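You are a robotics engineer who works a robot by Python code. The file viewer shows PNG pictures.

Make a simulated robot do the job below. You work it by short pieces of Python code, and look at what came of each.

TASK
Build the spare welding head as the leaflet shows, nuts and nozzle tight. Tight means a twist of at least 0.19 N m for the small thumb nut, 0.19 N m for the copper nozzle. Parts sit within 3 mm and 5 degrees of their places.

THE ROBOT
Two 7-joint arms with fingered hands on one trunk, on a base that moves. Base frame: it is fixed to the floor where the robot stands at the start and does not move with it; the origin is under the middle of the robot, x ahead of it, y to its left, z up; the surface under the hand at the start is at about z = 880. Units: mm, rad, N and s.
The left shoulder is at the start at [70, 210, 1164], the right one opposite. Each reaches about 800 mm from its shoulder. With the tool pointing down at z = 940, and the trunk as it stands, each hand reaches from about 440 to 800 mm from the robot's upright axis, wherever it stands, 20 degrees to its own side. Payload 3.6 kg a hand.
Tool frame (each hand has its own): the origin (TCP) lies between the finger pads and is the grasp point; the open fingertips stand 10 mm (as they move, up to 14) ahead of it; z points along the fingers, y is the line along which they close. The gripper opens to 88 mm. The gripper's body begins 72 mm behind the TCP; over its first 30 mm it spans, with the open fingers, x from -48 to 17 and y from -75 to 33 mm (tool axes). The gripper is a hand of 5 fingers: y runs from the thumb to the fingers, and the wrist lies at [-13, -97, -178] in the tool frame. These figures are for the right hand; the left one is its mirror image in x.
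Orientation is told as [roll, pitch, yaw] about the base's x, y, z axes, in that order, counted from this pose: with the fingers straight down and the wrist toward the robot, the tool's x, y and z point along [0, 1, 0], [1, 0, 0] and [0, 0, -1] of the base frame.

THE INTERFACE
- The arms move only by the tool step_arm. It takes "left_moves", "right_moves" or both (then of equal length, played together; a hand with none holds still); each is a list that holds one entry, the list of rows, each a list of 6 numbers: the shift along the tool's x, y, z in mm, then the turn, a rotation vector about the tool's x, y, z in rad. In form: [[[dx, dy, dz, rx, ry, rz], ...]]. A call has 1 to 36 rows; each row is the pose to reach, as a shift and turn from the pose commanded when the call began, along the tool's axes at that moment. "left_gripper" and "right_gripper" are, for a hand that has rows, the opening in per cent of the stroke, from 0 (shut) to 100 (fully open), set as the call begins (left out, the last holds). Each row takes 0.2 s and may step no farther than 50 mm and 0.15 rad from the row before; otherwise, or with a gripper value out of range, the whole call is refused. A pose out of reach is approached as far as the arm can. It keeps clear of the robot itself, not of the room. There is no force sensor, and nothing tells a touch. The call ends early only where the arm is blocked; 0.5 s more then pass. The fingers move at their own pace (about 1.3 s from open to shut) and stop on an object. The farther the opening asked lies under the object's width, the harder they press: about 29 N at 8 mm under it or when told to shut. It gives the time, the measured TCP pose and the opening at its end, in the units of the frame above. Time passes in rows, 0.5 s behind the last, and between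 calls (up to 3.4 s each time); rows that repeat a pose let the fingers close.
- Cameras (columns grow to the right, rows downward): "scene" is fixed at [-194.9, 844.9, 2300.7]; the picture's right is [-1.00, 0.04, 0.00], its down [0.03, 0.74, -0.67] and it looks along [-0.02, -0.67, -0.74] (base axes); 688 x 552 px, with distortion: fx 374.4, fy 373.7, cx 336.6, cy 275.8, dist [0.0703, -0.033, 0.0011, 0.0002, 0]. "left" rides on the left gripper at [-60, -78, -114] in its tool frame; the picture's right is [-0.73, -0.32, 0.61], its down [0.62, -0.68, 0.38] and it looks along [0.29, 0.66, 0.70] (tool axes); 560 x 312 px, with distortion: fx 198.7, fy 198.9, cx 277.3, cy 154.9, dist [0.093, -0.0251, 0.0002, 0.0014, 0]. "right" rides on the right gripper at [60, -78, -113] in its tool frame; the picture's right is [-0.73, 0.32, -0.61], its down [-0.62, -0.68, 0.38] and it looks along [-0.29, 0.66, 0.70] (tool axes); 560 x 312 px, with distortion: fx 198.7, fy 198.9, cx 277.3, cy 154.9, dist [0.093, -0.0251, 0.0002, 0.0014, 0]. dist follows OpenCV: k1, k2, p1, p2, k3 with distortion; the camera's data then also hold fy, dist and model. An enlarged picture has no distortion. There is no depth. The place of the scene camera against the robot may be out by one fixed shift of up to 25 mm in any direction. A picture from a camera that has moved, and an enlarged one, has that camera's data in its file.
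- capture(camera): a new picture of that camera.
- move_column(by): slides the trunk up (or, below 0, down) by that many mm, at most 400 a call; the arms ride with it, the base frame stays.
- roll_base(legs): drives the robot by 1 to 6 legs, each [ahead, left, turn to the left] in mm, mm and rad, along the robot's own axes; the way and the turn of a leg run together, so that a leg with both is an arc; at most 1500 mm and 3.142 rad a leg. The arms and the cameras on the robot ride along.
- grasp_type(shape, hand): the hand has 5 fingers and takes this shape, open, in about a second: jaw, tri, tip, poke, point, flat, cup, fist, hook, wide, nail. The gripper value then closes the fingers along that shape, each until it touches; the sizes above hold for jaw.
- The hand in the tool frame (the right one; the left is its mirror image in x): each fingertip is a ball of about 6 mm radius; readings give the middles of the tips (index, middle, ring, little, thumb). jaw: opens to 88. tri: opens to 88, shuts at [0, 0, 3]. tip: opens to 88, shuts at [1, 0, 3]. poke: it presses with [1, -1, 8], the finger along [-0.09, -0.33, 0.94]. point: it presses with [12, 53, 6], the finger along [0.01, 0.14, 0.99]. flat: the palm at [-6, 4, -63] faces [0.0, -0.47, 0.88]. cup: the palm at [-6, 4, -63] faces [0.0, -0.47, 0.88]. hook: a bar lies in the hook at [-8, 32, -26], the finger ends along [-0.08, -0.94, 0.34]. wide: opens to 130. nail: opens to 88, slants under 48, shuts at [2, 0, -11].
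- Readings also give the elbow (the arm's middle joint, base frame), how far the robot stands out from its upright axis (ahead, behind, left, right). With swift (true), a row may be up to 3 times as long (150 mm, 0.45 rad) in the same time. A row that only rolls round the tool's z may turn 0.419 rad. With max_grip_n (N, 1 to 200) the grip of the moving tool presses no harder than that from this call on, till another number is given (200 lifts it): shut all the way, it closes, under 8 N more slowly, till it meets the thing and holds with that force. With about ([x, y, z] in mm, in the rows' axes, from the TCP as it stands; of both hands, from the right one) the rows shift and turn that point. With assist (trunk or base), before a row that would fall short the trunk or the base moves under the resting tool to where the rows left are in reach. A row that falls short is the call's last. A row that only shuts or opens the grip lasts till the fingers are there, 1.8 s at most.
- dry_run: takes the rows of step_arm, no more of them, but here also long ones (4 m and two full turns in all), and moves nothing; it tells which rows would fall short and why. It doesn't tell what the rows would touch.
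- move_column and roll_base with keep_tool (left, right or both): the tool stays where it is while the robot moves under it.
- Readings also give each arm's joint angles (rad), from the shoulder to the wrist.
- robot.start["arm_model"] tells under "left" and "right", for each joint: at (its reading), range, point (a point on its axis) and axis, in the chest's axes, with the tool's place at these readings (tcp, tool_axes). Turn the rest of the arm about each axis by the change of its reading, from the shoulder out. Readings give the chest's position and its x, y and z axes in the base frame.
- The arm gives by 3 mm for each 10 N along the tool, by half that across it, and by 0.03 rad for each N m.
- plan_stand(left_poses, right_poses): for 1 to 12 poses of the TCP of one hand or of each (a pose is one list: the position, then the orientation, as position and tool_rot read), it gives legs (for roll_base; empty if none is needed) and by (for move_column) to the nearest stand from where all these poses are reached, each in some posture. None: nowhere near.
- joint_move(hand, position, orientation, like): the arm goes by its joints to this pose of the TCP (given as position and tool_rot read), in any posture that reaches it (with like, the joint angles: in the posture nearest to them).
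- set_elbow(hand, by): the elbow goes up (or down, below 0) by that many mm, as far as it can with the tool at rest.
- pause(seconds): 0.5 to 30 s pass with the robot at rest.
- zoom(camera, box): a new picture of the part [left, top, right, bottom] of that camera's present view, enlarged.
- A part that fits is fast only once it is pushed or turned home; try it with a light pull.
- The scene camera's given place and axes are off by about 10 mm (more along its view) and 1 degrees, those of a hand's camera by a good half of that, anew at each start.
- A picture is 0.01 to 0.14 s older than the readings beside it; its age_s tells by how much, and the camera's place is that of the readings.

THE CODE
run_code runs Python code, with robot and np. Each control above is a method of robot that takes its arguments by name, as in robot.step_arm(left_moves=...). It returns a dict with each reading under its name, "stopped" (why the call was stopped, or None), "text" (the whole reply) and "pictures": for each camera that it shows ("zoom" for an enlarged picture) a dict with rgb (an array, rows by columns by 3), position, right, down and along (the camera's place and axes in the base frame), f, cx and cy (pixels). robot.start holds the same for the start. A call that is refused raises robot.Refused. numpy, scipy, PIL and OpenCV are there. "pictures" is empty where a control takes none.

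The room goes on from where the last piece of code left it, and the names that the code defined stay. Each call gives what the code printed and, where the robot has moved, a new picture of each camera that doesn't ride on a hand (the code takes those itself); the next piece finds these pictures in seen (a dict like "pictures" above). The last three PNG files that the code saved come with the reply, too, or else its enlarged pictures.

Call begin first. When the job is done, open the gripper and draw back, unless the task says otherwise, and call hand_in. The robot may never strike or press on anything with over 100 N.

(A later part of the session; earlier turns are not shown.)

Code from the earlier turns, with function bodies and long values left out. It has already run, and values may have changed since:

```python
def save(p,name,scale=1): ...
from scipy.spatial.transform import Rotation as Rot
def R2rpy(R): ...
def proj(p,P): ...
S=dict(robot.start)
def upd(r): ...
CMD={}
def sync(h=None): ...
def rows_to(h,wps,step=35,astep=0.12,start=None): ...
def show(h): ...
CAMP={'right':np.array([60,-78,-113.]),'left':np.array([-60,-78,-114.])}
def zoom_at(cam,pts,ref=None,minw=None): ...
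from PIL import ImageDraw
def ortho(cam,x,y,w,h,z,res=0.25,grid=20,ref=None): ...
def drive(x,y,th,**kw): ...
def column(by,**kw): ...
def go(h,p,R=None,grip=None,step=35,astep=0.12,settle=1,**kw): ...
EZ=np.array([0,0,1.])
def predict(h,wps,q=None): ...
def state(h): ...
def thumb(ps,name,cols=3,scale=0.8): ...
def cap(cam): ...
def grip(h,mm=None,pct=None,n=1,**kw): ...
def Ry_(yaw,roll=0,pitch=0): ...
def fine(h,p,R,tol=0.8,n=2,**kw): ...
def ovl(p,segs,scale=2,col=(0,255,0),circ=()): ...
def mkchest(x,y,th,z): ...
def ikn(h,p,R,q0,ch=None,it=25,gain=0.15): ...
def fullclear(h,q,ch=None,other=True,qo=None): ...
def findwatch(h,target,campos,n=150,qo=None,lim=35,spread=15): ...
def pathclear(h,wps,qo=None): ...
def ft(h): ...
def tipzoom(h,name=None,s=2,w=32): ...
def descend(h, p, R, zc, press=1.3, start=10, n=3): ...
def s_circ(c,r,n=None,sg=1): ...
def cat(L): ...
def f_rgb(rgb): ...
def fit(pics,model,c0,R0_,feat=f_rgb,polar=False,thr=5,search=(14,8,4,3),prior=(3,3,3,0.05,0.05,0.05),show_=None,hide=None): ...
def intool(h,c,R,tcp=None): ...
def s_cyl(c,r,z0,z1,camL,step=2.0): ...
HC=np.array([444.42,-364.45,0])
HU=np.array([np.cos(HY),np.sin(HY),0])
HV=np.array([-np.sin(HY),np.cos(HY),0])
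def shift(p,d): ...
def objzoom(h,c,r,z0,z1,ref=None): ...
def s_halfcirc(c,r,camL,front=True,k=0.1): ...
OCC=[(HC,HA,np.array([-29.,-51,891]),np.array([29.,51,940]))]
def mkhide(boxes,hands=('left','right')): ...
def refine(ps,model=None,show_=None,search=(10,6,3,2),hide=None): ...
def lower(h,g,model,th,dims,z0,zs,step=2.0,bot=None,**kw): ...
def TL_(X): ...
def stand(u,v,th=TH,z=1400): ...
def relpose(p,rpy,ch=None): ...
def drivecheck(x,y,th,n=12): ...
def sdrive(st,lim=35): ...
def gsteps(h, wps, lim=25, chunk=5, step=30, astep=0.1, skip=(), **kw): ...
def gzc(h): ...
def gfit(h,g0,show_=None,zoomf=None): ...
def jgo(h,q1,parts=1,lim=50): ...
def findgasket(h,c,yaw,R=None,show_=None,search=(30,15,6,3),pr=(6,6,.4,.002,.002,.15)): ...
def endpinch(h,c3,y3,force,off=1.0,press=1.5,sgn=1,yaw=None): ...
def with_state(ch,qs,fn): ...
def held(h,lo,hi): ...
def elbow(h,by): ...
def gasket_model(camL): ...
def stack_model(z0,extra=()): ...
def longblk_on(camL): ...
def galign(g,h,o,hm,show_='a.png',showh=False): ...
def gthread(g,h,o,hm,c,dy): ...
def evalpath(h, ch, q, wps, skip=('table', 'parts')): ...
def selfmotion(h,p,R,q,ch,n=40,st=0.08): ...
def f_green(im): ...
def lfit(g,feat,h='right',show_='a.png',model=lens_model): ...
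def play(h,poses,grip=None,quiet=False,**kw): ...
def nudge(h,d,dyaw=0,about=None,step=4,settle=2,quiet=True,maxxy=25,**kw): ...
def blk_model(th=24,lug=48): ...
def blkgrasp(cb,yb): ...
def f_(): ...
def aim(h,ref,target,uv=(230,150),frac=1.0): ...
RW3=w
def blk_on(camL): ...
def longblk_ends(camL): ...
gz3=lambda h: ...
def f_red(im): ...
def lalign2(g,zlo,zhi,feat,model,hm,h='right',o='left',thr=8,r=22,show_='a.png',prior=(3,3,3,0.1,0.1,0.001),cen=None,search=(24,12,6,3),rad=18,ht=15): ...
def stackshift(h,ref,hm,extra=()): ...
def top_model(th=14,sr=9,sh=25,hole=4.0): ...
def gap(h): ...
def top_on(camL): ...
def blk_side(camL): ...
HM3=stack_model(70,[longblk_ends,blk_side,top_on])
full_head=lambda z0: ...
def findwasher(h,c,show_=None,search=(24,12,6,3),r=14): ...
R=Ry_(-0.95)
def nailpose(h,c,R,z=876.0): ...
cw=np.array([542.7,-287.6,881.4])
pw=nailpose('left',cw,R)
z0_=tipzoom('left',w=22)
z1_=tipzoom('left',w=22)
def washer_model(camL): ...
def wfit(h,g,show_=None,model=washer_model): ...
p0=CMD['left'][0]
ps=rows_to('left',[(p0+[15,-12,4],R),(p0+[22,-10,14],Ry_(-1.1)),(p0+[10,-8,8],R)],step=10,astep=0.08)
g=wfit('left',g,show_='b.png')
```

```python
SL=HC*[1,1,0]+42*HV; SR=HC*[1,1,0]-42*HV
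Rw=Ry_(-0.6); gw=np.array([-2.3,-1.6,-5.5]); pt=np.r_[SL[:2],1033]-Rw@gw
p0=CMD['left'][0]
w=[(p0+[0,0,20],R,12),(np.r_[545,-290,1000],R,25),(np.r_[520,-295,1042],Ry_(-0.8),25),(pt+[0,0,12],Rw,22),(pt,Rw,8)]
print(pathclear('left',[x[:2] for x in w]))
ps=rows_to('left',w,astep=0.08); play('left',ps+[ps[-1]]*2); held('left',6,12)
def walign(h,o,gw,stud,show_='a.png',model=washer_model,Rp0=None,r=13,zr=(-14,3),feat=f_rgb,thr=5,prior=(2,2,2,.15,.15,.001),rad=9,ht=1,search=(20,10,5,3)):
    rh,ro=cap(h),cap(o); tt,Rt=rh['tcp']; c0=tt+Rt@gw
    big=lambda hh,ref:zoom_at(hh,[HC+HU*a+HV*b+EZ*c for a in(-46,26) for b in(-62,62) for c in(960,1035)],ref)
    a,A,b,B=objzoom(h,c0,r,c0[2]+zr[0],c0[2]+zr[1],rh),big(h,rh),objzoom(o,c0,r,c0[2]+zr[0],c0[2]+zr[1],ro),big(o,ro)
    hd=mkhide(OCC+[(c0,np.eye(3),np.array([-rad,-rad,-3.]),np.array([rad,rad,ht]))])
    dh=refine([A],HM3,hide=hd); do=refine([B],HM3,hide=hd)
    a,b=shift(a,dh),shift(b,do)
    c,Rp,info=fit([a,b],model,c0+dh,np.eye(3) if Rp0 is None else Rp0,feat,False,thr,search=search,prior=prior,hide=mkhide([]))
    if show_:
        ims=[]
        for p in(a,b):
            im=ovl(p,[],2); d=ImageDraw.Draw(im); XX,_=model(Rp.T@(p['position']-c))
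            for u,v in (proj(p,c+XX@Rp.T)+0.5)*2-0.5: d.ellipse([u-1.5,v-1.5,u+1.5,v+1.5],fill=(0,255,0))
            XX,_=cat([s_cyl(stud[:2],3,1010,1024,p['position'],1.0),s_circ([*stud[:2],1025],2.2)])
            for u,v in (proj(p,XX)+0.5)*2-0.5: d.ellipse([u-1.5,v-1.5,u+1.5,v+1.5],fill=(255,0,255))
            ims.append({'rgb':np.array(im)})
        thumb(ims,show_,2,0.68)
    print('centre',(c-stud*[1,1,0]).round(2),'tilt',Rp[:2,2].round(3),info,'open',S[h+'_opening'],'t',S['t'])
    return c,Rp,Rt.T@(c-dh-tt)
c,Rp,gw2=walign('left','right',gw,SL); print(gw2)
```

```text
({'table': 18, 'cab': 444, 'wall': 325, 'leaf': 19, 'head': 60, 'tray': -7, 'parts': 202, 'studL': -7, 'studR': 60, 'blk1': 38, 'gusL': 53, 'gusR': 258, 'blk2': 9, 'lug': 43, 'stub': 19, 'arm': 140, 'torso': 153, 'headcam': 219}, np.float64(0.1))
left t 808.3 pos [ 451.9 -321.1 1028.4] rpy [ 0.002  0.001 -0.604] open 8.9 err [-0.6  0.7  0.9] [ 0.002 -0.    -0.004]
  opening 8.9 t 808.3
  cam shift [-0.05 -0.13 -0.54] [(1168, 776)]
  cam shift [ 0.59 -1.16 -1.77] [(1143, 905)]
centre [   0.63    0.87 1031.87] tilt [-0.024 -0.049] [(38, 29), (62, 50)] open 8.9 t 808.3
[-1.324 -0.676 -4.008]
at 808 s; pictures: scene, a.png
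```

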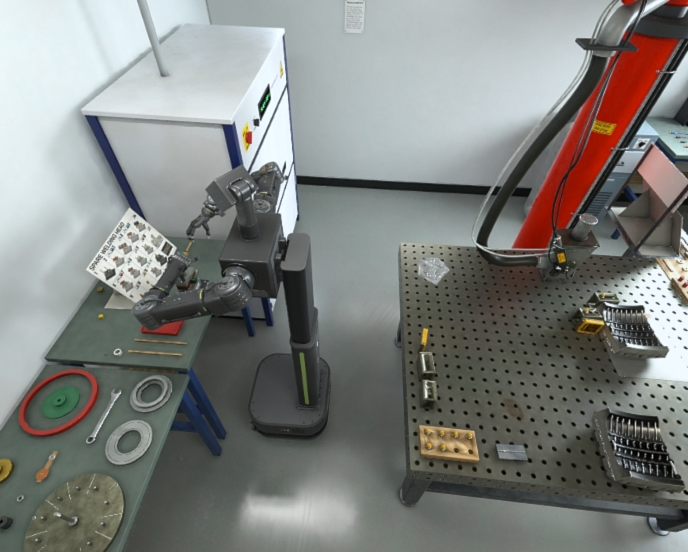

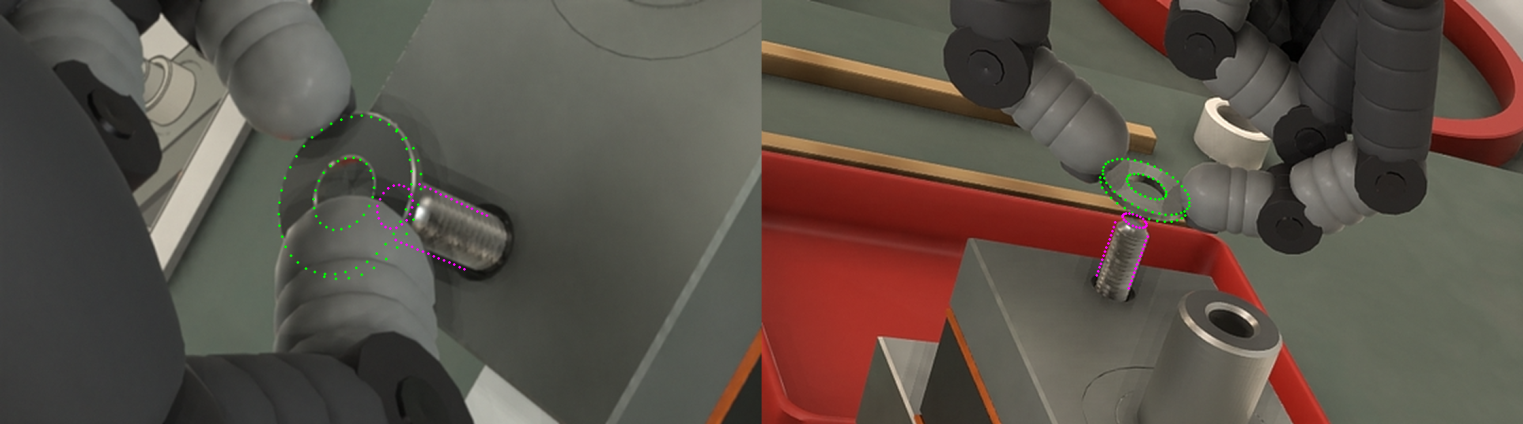

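```python
def studtip(camL): return cat([s_cyl((0,0),2.95,-12.5,-1.2,camL,0.7),s_halfcirc([0,0,0],2.2,camL,False)])
def walign(h,o,gw,stud,show_='a.png',model=washer_model,Rp0=None,r=13,zr=(-14,3),feat=f_rgb,thr=5,prior=(2,2,2,.15,.15,.001),rad=8.5,ht=0.5,lo=-2,search=(20,10,5,3),fitstud=True):
    rh,ro=cap(h),cap(o); tt,Rt=rh['tcp']; c0=tt+Rt@gw
    big=lambda hh,ref:zoom_at(hh,[HC+HU*a+HV*b+EZ*c for a in(-46,26) for b in(-62,62) for c in(960,1035)],ref)
    a,A,b,B=objzoom(h,c0,r,c0[2]+zr[0],c0[2]+zr[1],rh),big(h,rh),objzoom(o,c0,r,c0[2]+zr[0],c0[2]+zr[1],ro),big(o,ro)
    hd=mkhide(OCC+[(c0,np.eye(3),np.array([-rad,-rad,lo-1.]),np.array([rad,rad,ht]))])
    dh=refine([A],HM3,hide=hd); do=refine([B],HM3,hide=hd)
    a,b=shift(a,dh),shift(b,do)
    c,Rp,info=fit([a,b],model,c0+dh,np.eye(3) if Rp0 is None else Rp0,feat,False,thr,search=search,prior=prior,hide=mkhide([]))
    s=np.r_[stud[:2],1024.]; si=None
    if fitstud:
        def hd2(p,X):
            D=p['position']-X; out=mkhide([])(p,X)
            for zz in(lo,(lo+ht)/2,ht):
                t=(c[2]+zz-X[:,2])/D[:,2]; Q=X+t[:,None]*D; out|=(t>0)&(np.linalg.norm((Q-c)[:,:2],axis=1)<rad)
            return out
        s,_,si=fit([a,b],studtip,s,np.eye(3),f_rgb,False,5,search=(9,5,3),prior=(.6,.6,.5,1e-3,1e-3,1e-3),hide=hd2)
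    if show_:
        ims=[]
        for p in(a,b):
            im=ovl(p,[],2); d=ImageDraw.Draw(im); XX,_=model(Rp.T@(p['position']-c))
            for u,v in (proj(p,c+XX@Rp.T)+0.5)*2-0.5: d.ellipse([u-1.5,v-1.5,u+1.5,v+1.5],fill=(0,255,0))
            XX,_=studtip(p['position']-s)
            for u,v in (proj(p,XX+s)+0.5)*2-0.5: d.ellipse([u-1.5,v-1.5,u+1.5,v+1.5],fill=(255,0,255))
            ims.append({'rgb':np.array(im)})
        thumb(ims,show_,2,0.68)
    print('centre',(c-stud*[1,1,0]).round(2),'stud',(s-stud*[1,1,0]).round(2),si,'tilt',Rp[:2,2].round(3),info,'open',S[h+'_opening'],'t',S['t'])
    return c,s,Rt.T@(c-dh-tt)
c,s,gw2=walign('left','right',gw2,SL,show_='b.png')
nudge('left',np.r_[0.9*(s-c)[:2],1028-c[2]],step=2)
c,s2,gw2=walign('left','right',gw2,SL)
```

```text
cam shift [-0.05 -0.13 -0.56] [(1167, 777)]
  cam shift [ 0.59 -1.17 -1.77] [(1128, 886)]
centre [   0.65    0.88 1031.85] stud [   0.04   -0.4  1024.29] [(26, 20), (41, 38)] tilt [-0.022 -0.053] [(39, 30), (61, 47)] open 8.9 t 808.3
  cam shift [-1.23  0.43 -0.37] [(1146, 759)]
  cam shift [ 0.5  -1.2  -1.73] [(1124, 878)]
centre [   0.39   -0.69 1027.54] stud [  -0.01   -0.45 1024.  ] [(8, 7), (29, 29)] tilt [-0.032 -0.039] [(38, 23), (59, 41)] open 8.9 t 809.4
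at 809 s; pictures: scene, b.png, a.png
```

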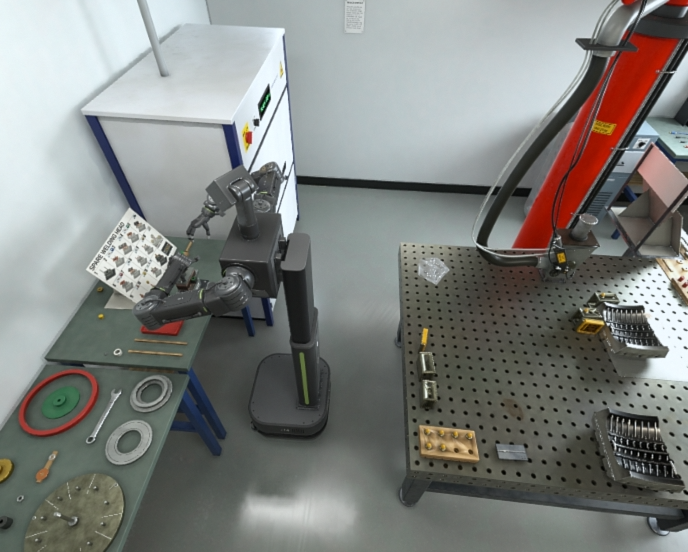

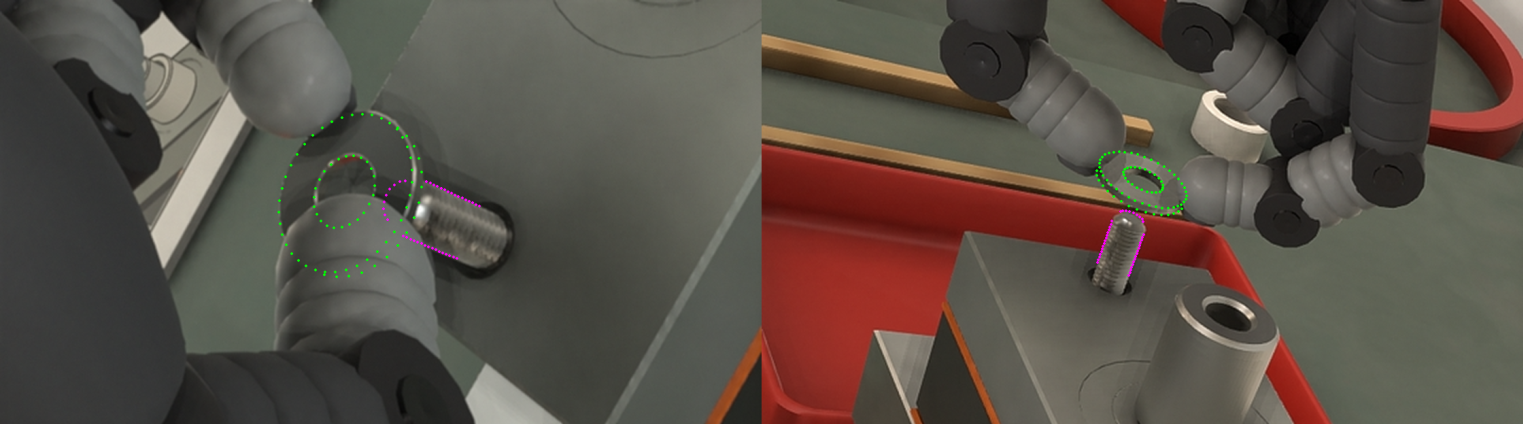

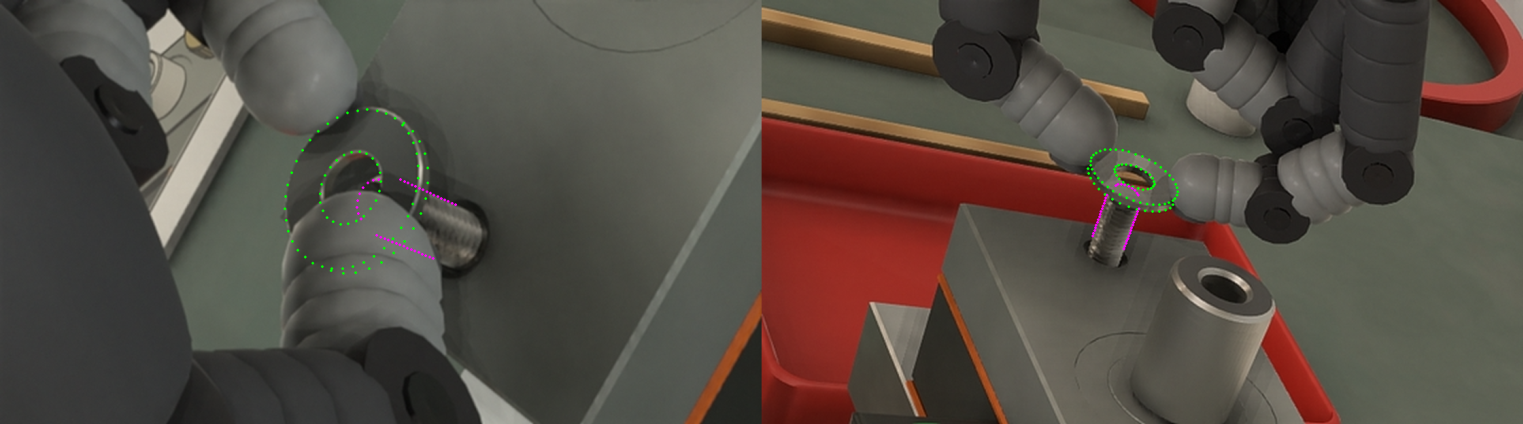

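```python
nudge('left',[-0.3,0.2,-6.5],step=1.1); show('left')
c,s2,gw2=walign('left','right',gw2,SL,fitstud=False,zr=(-12,6))
```

```text
left t 811.1 pos [ 451.7 -322.1 1017.7] rpy [ 0.002  0.001 -0.604] open 8.9 err [0.  0.7 0.5] [ 0.002 -0.    -0.004]
  cam shift [ 1.05 -0.09 -0.75] [(1124, 778)]
  cam shift [ 0.51 -1.26 -1.74] [(1108, 869)]
centre [  -0.17   -0.76 1020.94] stud [   0.    0. 1024.] None tilt [-0.114 -0.035] [(29, 16), (56, 40)] open 8.9 t 811.1
at 811 s; pictures: scene, a.png
```

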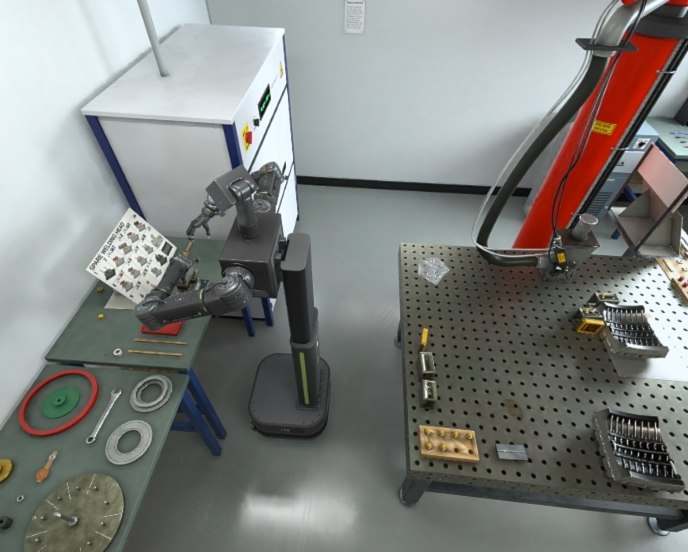

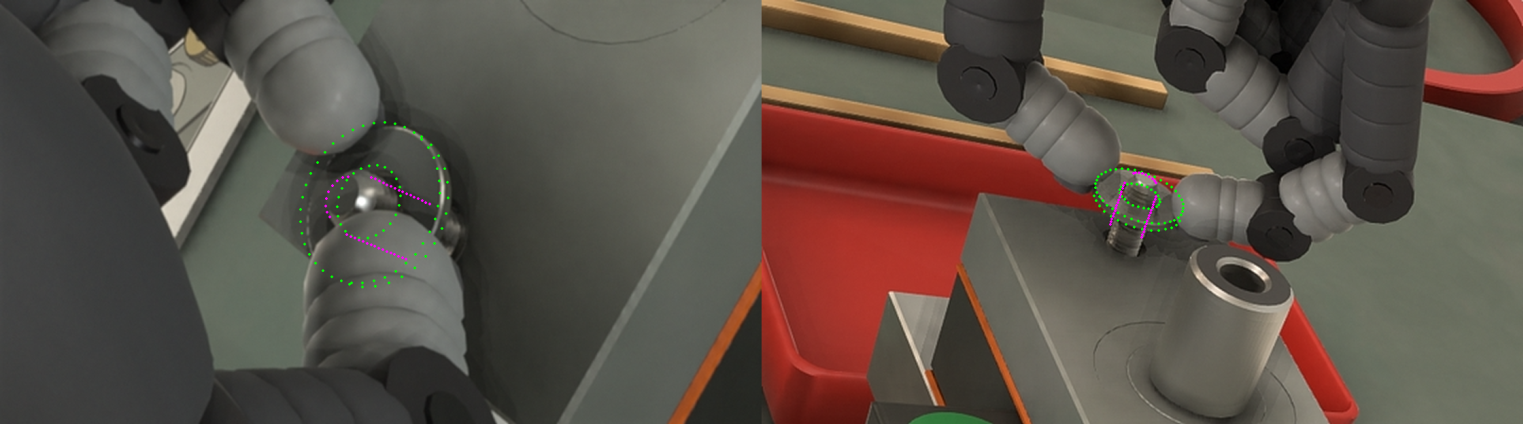

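```python
nudge('left',[0,0,-6],step=1.5,settle=1)
grip('left',19,n=4)
nudge('left',[0,0,45],step=8)
save(objzoom('right',SL,14,1008,1026),'a.png',2)
WB_=np.array([728,-42,879.8])
for yaw in(-0.6,-0.3,0):
    w=[(np.array([560,-200,1060.]),Ry_(-0.6)),(WB_+[-10,0,70],Ry_(yaw)),(WB_+[0,0,-4],Ry_(yaw))]; pr=predict('left',w); print(yaw,pr['q'],pr['miss'])
```

```text
left opening 19.5 [[-2.2, 16.4, -10.1], [7.5, -3.1, -39.5], [-3.0, -16.8, -11.2]]
-0.6 [ 0.99  0.26 -1.32  0.39  1.72 -0.54 -0.67] 42.5
-0.3 [ 1.08  0.22 -1.74  0.38  1.68 -0.39 -0.03] 21.0
0 [ 1.07  0.04 -1.89  0.1   1.6  -0.42  0.39] 11.7
at 816 s; pictures: scene, a.png
```

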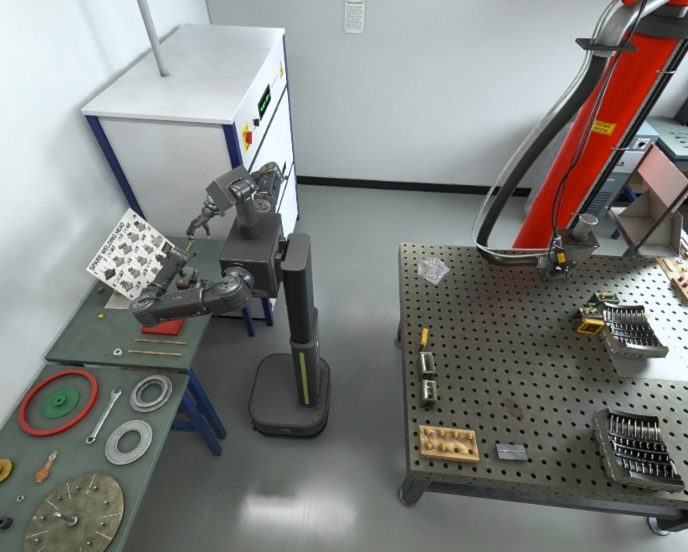

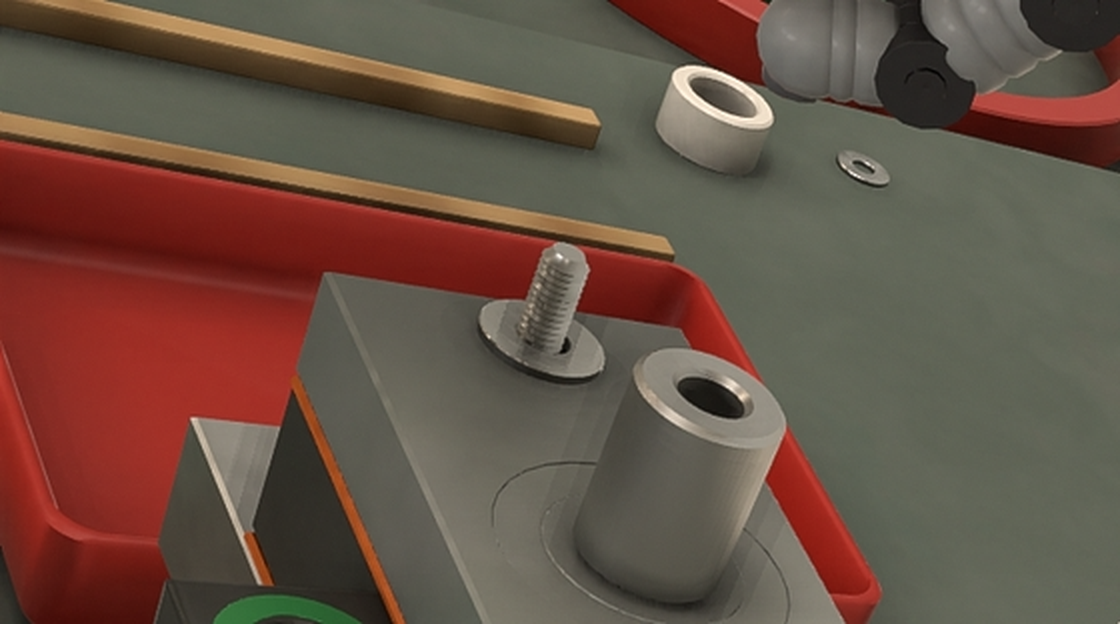

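```python
gsteps('left',[(np.array([540,-220,1075.]),Ry_(-0.8))])
st=stand(-282,548,-0.115); ch=mkchest(st[0],st[1],st[2],1255)
q,ep,er=ikn('left',*CMD['left'],np.array(S['left_joint angles']),ch)
r_=evalpath('left',ch,q,[(WB_+[-10,0,70],Ry_(-0.9)),(WB_+[0,0,-4],Ry_(-0.9)),(WB_+[-10,0,70],Ry_(-0.9)),(np.array([540,-220,1060.]),Ry_(-0.8)),(SR+[0,0,1050],Ry_(-0.6)),(SR+[0,0,1010],Ry_(-0.6))]); print(r_[:3],r_[3][1].round(2),r_[3][-1].round(2))
qr,ep,er=ikn('right',*RW3,np.array(S['right_joint angles']),ch); print(qr.round(2),{k:round(v) for k,v in with_state(ch,{'right':qr},lambda:fullclear('left',r_[3][-2],qo=qr)).items() if v<90})
column(1255-S['chest position'][2],keep_tool='both'); drive(*st[:3],keep_tool='both'); upd(robot.pause(seconds=0.6)); sync(); state('right')
R=Ry_(-0.9); gsteps('left',[(np.array([690,-70,1000.]),R),(WB_+[0,0,55],R)])
r=cap('left'); im,p=ortho('left',710,-42,120,120,881,res=0.2,ref=r); im.save('a.png')
```

```text
left t 817.4 pos [ 541.7 -218.9 1074.4] rpy [-0.001  0.005 -0.797] open 19.5 err [ 1.7  1.1 -0.6] [0.003 0.004 0.003]
   [1.401, 0.532, -1.639, 1.752, 0.991, -0.92, 0.716] {}
({'studL': 49, 'studR': 2, 'blk1': 49, 'blk2': 8, 'lug': 51, 'stub': 6}, 0.16, np.float64(0.67)) [ 1.18  0.58 -1.53  0.94  1.79 -0.67 -0.64] [ 1.67 -0.15 -1.86  1.72  0.94 -1.19  1.6 ]
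[ 1.84  1.88 -1.88  2.17  2.17 -0.86 -0.64] {'studL': 61, 'studR': 15, 'blk1': 69, 'blk2': 30, 'lug': 44, 'stub': 25, 'arm': 56}
chest [9.6, -164.8, 1252.9] None
base [  63.3   -169.7     -0.118] None
right q [1.848, 1.895, -1.876, 2.19, 2.155, -0.873, -0.625] elbow [5.0, -677.5, 1229.7] {'table': (219, 'fing'), 'cab': (68, 'fore'), 'wall': (473, 'fing'), 'leaf': (258, 'fing'), 'head': (193, 'fing'), 'tray': (321, 'fing'), 'parts': (174, 'fing'), 'studL': (206, 'fing'), 'studR': (135, 'fing'), 'blk1': (156, 'fing'), 'gusL': (286, 'fing'), 'gusR': (221, 'fing'), 'blk2': (140, 'fing'), 'lug': (181, 'fing'), 'stub': (159, 'fing')}
left t 826.3 pos [727.5 -43.  938.2] rpy [ 0.001  0.    -0.9  ] open 19.5 err [-0.5 -1.   3.4] [ 0.001 -0.001  0.   ]
   [1.255, 0.682, -1.478, 1.134, 1.672, -0.766, -0.464] {'table': (67, 'fing')}
at 826 s; pictures: scene, a.png
```

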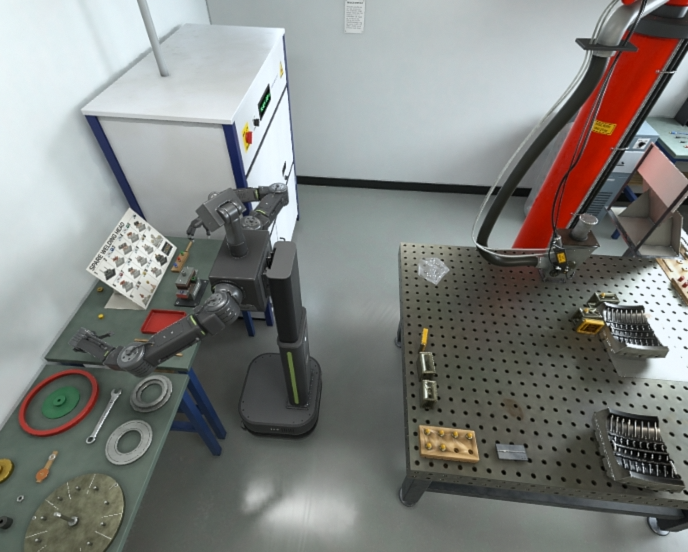

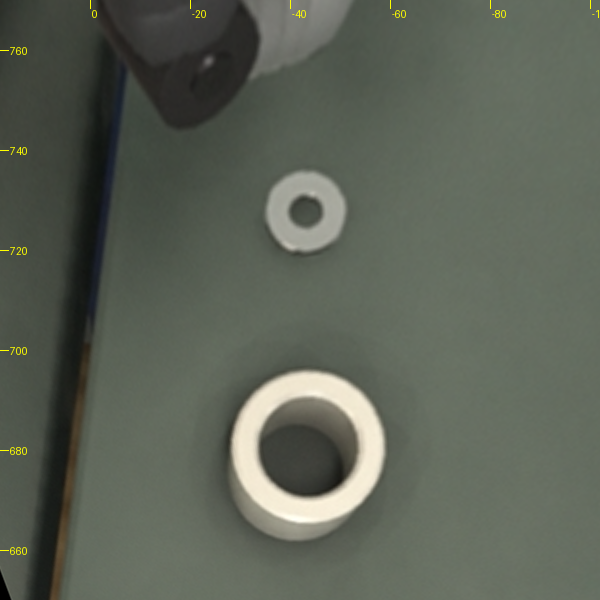

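```python
cw=findwasher('left',[727.6,-43.2]); pw=nailpose('left',cw,R)
fine('left',pw+[0,0,17],R,n=1,step=12)
cw2=findwasher('left',cw); cw=(cw+2*cw2)/3; pw=nailpose('left',cw,R)
descend('left',pw,R,876.0,press=2.0); z0_=tipzoom('left',w=22)
grip('left',pct=0,n=6,max_grip_n=5); z1_=tipzoom('left',w=22)
nudge('left',[0,0,4],step=1,settle=0); nudge('left',[0,0,6],step=3); print(S['left_opening'],ft('left')); z2_=tipzoom('left',w=22)
held('left',6,12)
p0=CMD['left'][0]
ps=rows_to('left',[(p0+[0,-20,4],R),(p0+[-10,-70,10],R),(p0+[-30,-110,12],R)],step=14,astep=0.08); play('left',ps+[ps[-1]]*2)
g=wfit('left',(np.array([-2.2,-1.5,-5.]),None),show_='b.png'); print(ft('left'))
thumb([z0_,z1_,z2_],'a.png',3,0.9)
```

```text
washer [727.285 -42.851 881.369] [(79, 45)]
left at [729.8 -42.8 892.8] off [ 0.8 -1.  -0.2] [ 0.001 -0.001  0.   ] open 19.5
washer [727.813 -42.922 881.416] [(54, 33)]
descend: bias [0.6 0.1 0.4] now [729.1 -43.4 874.4] cmd [729.4 -41.9 874. ]
left opening 10.9 [[-2.6, 9.8, -11.1], [7.3, -3.5, -45.7], [-2.2, -12.1, -12.7]]
8.8 [[-3.2, 10.3, -10.3], [-1.7, -12.6, -10.5]]
  opening 8.8 t 835.9
left t 838.5 pos [ 699.6 -154.8  893.1] rpy [ 0.002 -0.001 -0.899] open 8.8 err [ 0.2 -2.9 -2.9] [ 0.    -0.002  0.001]
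t 838.5 in hand [-1.81 -0.33 -5.1 ] tilt [ 0.006 -0.126] [(53, 28)] 8.8
[[-3.2, 10.3, -10.3], [-1.7, -12.6, -10.5]]
at 838 s; pictures: scene, b.png, a.png
```

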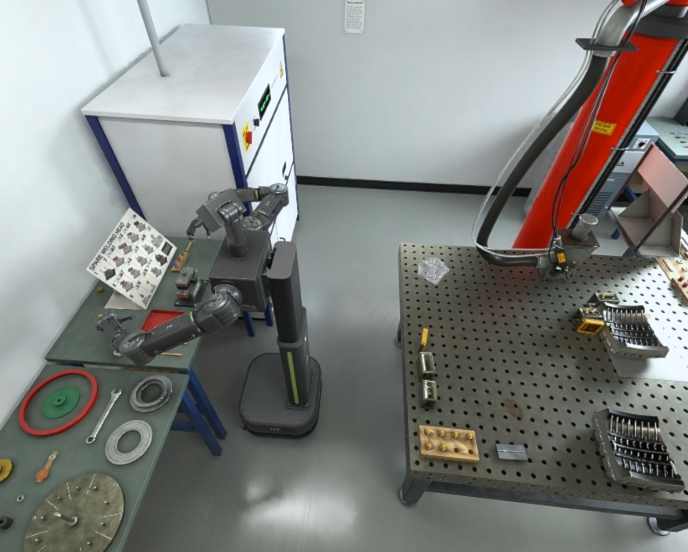

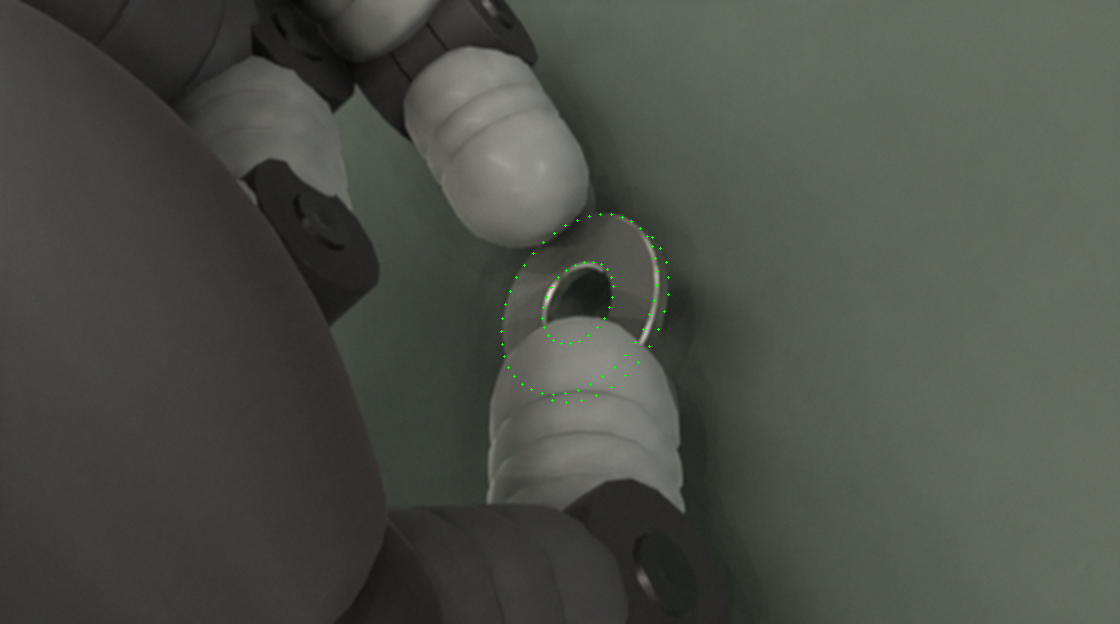

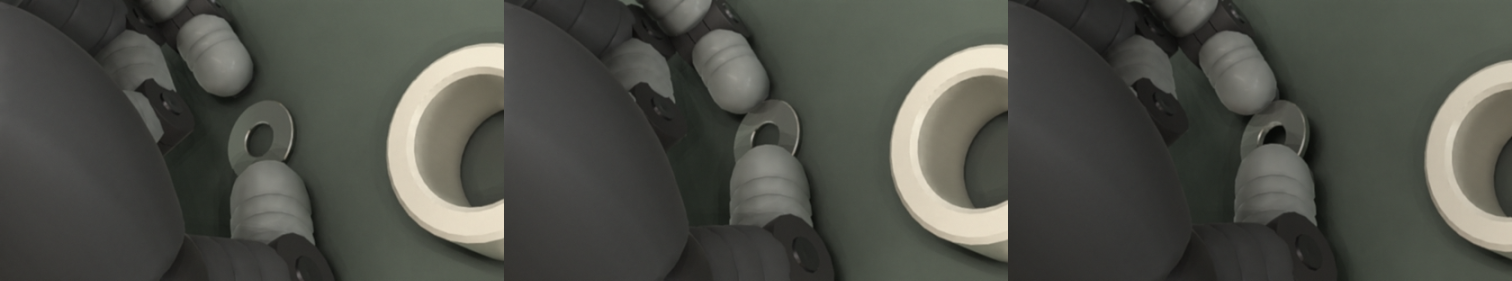

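```python
gw=np.array([-1.6,-0.6,-4.5]); pt=np.r_[SR[:2],1032]-Rw@gw
p0=CMD['left'][0]
w=[(np.r_[660,-165,945],R,22),(np.r_[560,-230,1030],Ry_(-0.8),28),(np.r_[490,-330,1056],Ry_(-0.7),28),(pt+[0,0,26],Rw,24),(pt,Rw,9)]
print(pathclear('left',[x[:2] for x in w]))
ps=rows_to('left',w,astep=0.08); play('left',ps+[ps[-1]]*2); held('left',6,12)
c,s,gw2=walign('left','right',gw,SR); print(gw2)
```

```text
({'table': 18, 'cab': 360, 'wall': 213, 'leaf': 41, 'head': 72, 'tray': 20, 'parts': 136, 'studL': 16, 'studR': -7, 'blk1': 47, 'gusL': 90, 'gusR': 215, 'blk2': 9, 'lug': 21, 'stub': 13, 'arm': 58, 'torso': 112, 'headcam': 211}, np.float64(0.0))
left t 843.9 pos [ 442.  -406.1 1026.4] rpy [-0.002 -0.003 -0.598] open 8.7 err [ 1.7 -1.  -1.1] [-0.003 -0.001  0.002]
  opening 8.7 t 843.9
  cam shift [ 0.52 -1.24 -2.68] [(1012, 666)]
  cam shift [-0.21 -0.63 -1.63] [(1025, 765)]
centre [  -0.98   -2.5  1029.86] stud [  -0.21   -0.51 1024.  ] [(9, 8), (27, 26)] tilt [-0.034 -0.033] [(43, 26), (61, 48)] open 8.7 t 843.9
[-3.617 -3.054 -6.135]
at 844 s; pictures: scene, a.png
```

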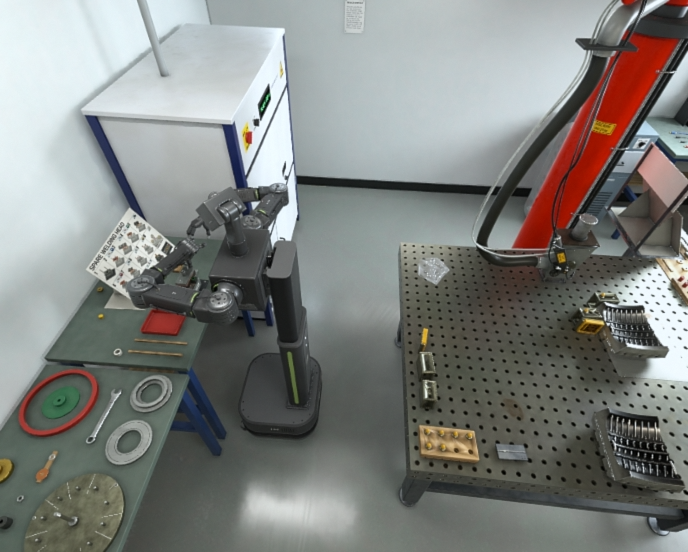

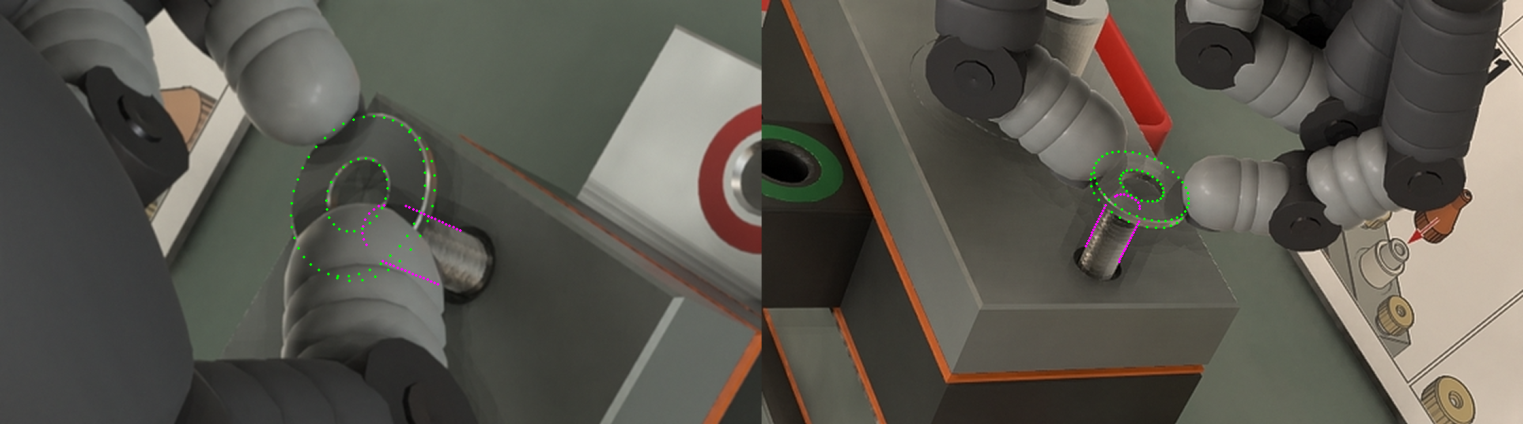

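```python
Bw=findwatch('right',[439,-406,1020],[450,-620,1130],n=200,lim=40,spread=20)
for b_ in Bw[:5]: print(round(b_[0],2),b_[1].round(),R2rpy(b_[2]).round(2),b_[3].round(2),{k:round(v) for k,v in b_[4].items() if v<80},pathclear('right',[(b_[1],b_[2])])[0].values().__iter__().__class__ and min(pathclear('right',[(b_[1],b_[2])])[0].values()))
for yaw,pos in[(1.3,(490,-545,1060)),(1.5,(500,-540,1050)),(1.3,(480,-560,1040))]:
    R_=Ry_(yaw,0.25,-0.1); print(yaw,(np.array(pos)+R_@CAMP['right']).round(),pathclear('right',[(np.array(pos,float),R_)]),predict('right',[(np.array(pos,float),R_)])['q'])
```

```text
0.82 [ 355. -488. 1043.] [-0.98  1.15 -2.85] [ 1.52  1.7  -1.8   2.09  2.22 -1.24  2.08] {'cab': 57, 'parts': 66, 'arm': 61} 47
0.73 [ 521. -545. 1008.] [ 0.6  -0.07  0.46] [ 1.69  1.2  -2.13  1.42  2.75 -0.88 -0.83] {'cab': 41, 'leaf': 68, 'parts': 58, 'gusR': 56} 29
0.61 [ 382. -511. 1061.] [-0.17  1.33 -1.82] [ 1.59  1.65 -1.78  1.98  2.18 -1.27  1.72] {'cab': 45, 'parts': 79, 'arm': 70} 45
0.6 [ 529. -514. 1016.] [ 0.51 -0.18  0.76] [ 1.68  1.1  -2.12  1.36  2.82 -1.   -1.1 ] {'cab': 56, 'leaf': 74, 'parts': 68, 'gusR': 64, 'arm': 72} 28
0.59 [ 566. -503. 1097.] [-0.33 -0.54  1.71] [ 1.47  1.05 -1.63  1.19  2.82 -1.36 -1.96] {'cab': 67, 'gusR': 79, 'arm': 74} 29
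1.3 [ 438. -622. 1172.] ({'table': 161, 'cab': 29, 'wall': 335, 'leaf': 141, 'head': 137, 'tray': 262, 'parts': 116, 'studL': 169, 'studR': 95, 'blk1': 105, 'gusL': 185, 'gusR': 114, 'blk2': 92, 'lug': 148, 'stub': 121, 'arm': 40, 'torso': 234, 'headcam': 217}, np.float64(0.0)) [ 1.79  1.14 -2.02  1.4   2.51 -1.35 -1.31]
1.5 [ 464. -625. 1162.] ({'table': 151, 'cab': 28, 'wall': 303, 'leaf': 136, 'head': 126, 'tray': 247, 'parts': 106, 'studL': 162, 'studR': 88, 'blk1': 95, 'gusL': 172, 'gusR': 96, 'blk2': 82, 'lug': 141, 'stub': 114, 'arm': 33, 'torso': 233, 'headcam': 217}, np.float64(0.0)) [ 1.92  0.94 -2.34  1.26  2.71 -1.41 -1.59]
1.3 [ 428. -637. 1152.] ({'table': 141, 'cab': 28, 'wall': 343, 'leaf': 139, 'head': 129, 'tray': 266, 'parts': 96, 'studL': 174, 'studR': 96, 'blk1': 95, 'gusL': 200, 'gusR': 109, 'blk2': 92, 'lug': 147, 'stub': 125, 'arm': 49, 'torso': 235, 'headcam': 217}, np.float64(0.0)) [ 1.77  1.16 -2.05  1.38  2.52 -1.34 -1.38]
at 844 s; pictures: none, as the robot has not moved
```

```python
RW4=(np.array([470,-565,1040.]),Ry_(1.1,0.3,-0.1)); print((RW4[0]+RW4[1]@CAMP['right']).round(),pathclear('right',[RW4]))
gsteps('right',[RW4],lim=22,chunk=4); held('left',6,12)
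c,s,gw2=walign('left','right',gw,SR); print(gw2)
```

```text
[ 409. -633. 1154.] ({'table': 141, 'cab': 28, 'wall': 369, 'leaf': 140, 'head': 135, 'tray': 273, 'parts': 96, 'studL': 178, 'studR': 101, 'blk1': 100, 'gusL': 214, 'gusR': 115, 'blk2': 98, 'lug': 151, 'stub': 129, 'arm': 56, 'torso': 238, 'headcam': 217}, np.float64(0.0))
right t 846.5 pos [ 470.9 -566.7 1037.7] rpy [ 0.302 -0.104  1.098] open 61.8 err [ 0.9 -1.7 -2.3] [ 0.004 -0.    -0.002]
   [1.751, 1.271, -2.007, 1.471, 2.487, -1.25, -1.203] {'cab': (34, 'upper')}
  opening 8.7 t 846.5
  cam shift [ 0.34 -1.26 -2.54] [(1017, 674)]
  cam shift [-1.12 -0.86 -1.02] [(761, 529)]
centre [   0.89   -2.77 1027.76] stud [  -0.29   -0.53 1024.  ] [(11, 8), (25, 25)] tilt [-0.083  0.091] [(41, 19), (42, 16)] open 8.7 t 846.5
[-2.612 -1.146 -3.804]
at 846 s; pictures: scene, a.png
```

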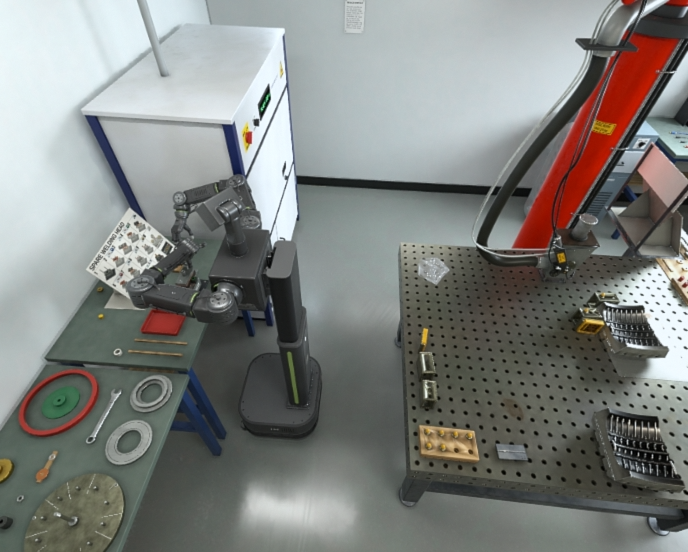

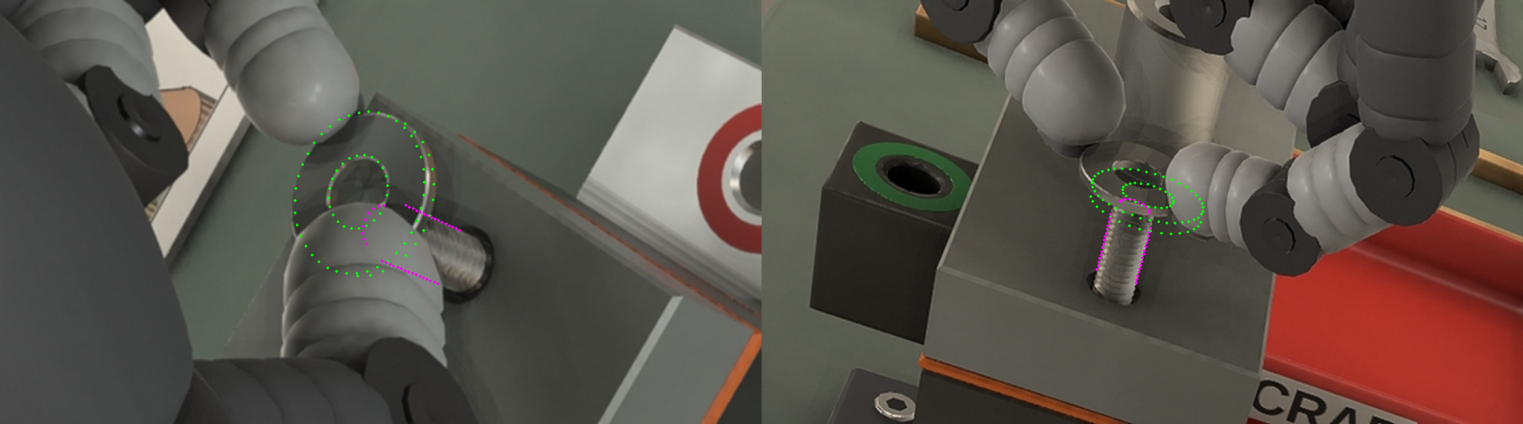

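```python
c,s,gw2=walign('left','right',np.array([-3.6,-3.05,-6.1]),SR,search=(10,5,3),show_='b.png'); print(gw2)
s=SR+[-0.25,-0.5,0]
nudge('left',np.r_[0.9*(s-c)[:2],1028.3-c[2]],step=2)
c,s2,gw2=walign('left','right',gw2,SR,search=(14,8,4,3)); print(gw2)
```

```text
cam shift [ 0.34 -1.26 -2.54] [(1013, 677)]
  cam shift [-1.11 -0.95 -0.95] [(763, 524)]
centre [  -1.43   -2.5  1030.36] stud [  -0.28   -0.54 1024.  ] [(11, 8), (32, 32)] tilt [-0.032 -0.011] [(42, 21), (62, 45)] open 8.7 t 846.5
[-3.702 -3.21  -6.406]
  cam shift [ 1.1  -0.96 -0.64] [(1018, 633)]
  cam shift [-0.8  -1.02 -0.98] [(765, 529)]
centre [   0.53   -0.89 1028.17] stud [  -0.2    -0.46 1024.  ] [(12, 10), (30, 30)] tilt [-0.035 -0.006] [(39, 23), (56, 44)] open 8.7 t 847.3
[-3.381 -2.587 -4.804]
at 847 s; pictures: scene, b.png, a.png
```

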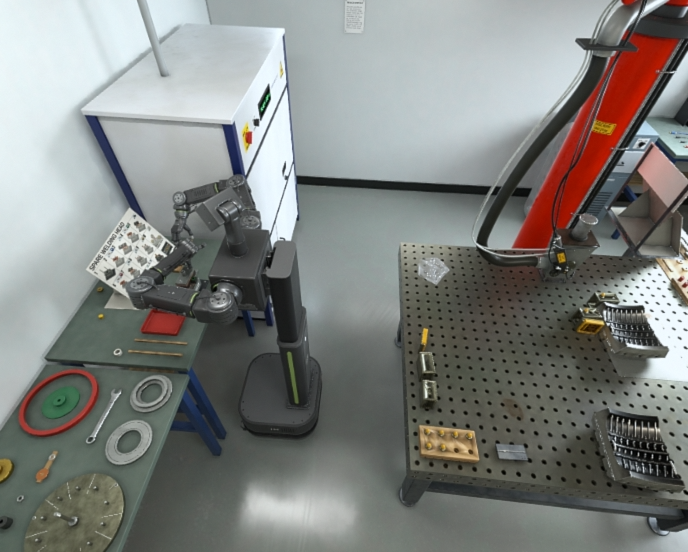

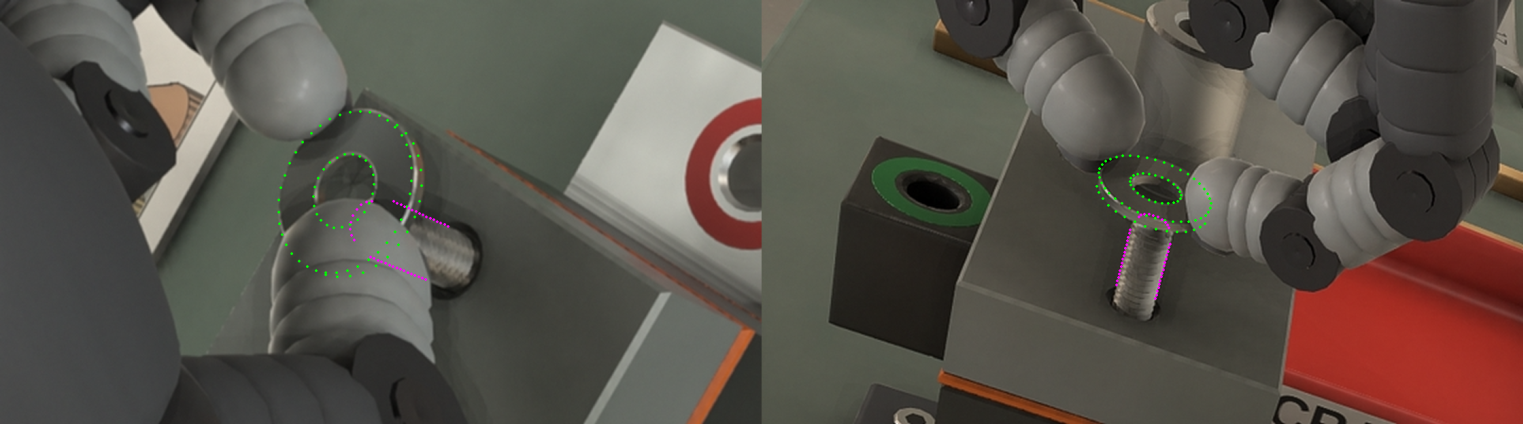

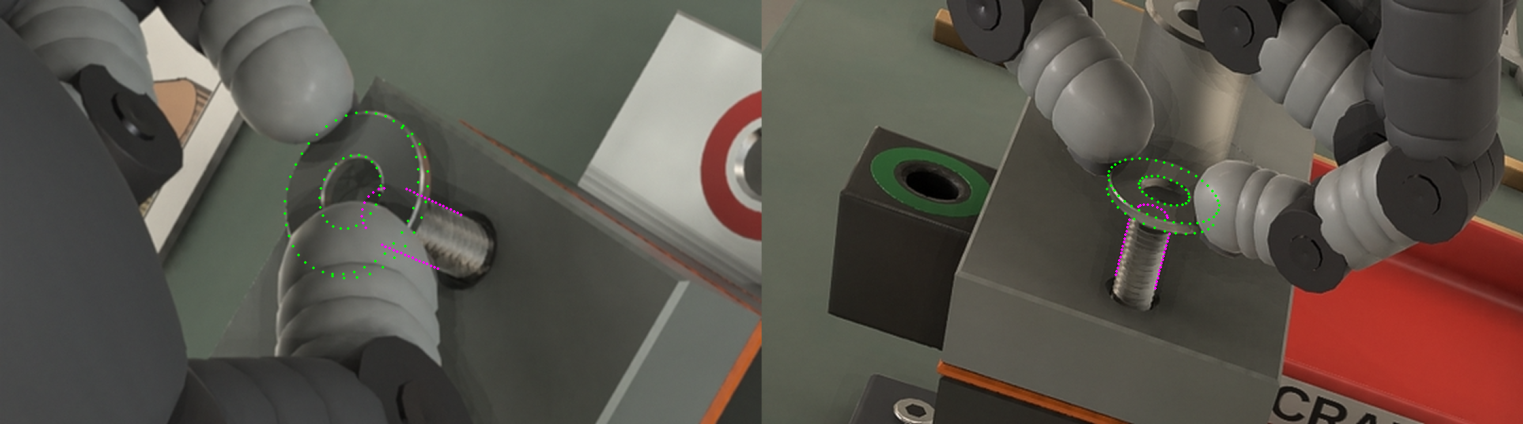

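```python
for i in range(3):
    nudge('left',np.r_[0.8*(s-c)[:2],1027.3-c[2]],step=2)
    c,s2,gw2=walign('left','right',gw2,SR,search=(14,8,4,3),show_=None)
    if np.linalg.norm((s-c)[:2])<0.6: break
assert np.linalg.norm((s-c)[:2])<0.8
nudge('left',np.r_[0.5*(s-c)[:2],1020.8-c[2]],step=1.1); show('left')
c,s2,gw2=walign('left','right',gw2,SR,fitstud=False,zr=(-12,6),search=(14,8,4,3))
```

```text
cam shift [ 1.13 -0.54 -1.71] [(1012, 654)]
  cam shift [-0.96 -1.07 -0.98] [(758, 515)]
centre [   0.51   -0.26 1027.49] stud [  -0.27   -0.49 1024.  ] [(13, 9), (29, 29)] tilt [-0.034 -0.009] [(42, 25), (60, 44)] open 8.7 t 848.0
  cam shift [-0.48 -1.2  -1.37] [(1007, 642)]
  cam shift [-0.89 -0.89 -1.09] [(776, 538)]
centre [  -0.57   -0.45 1027.64] stud [  -0.29   -0.51 1024.  ] [(9, 6), (29, 29)] tilt [-0.036 -0.003] [(44, 28), (60, 41)] open 8.7 t 848.7
left t 850.6 pos [ 441.2 -404.3 1016.8] rpy [-0.002 -0.003 -0.598] open 8.7 err [ 0.9 -1.1 -0.7] [-0.003 -0.001  0.002]
  cam shift [-0.07 -1.05 -1.29] [(1001, 626)]
  cam shift [-0.89 -0.74 -1.26] [(739, 520)]
centre [  -1.05   -0.3  1021.25] stud [   0.    0. 1024.] None tilt [-0.037 -0.028] [(37, 19), (55, 39)] open 8.7 t 850.6
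at 851 s; pictures: scene, a.png
```

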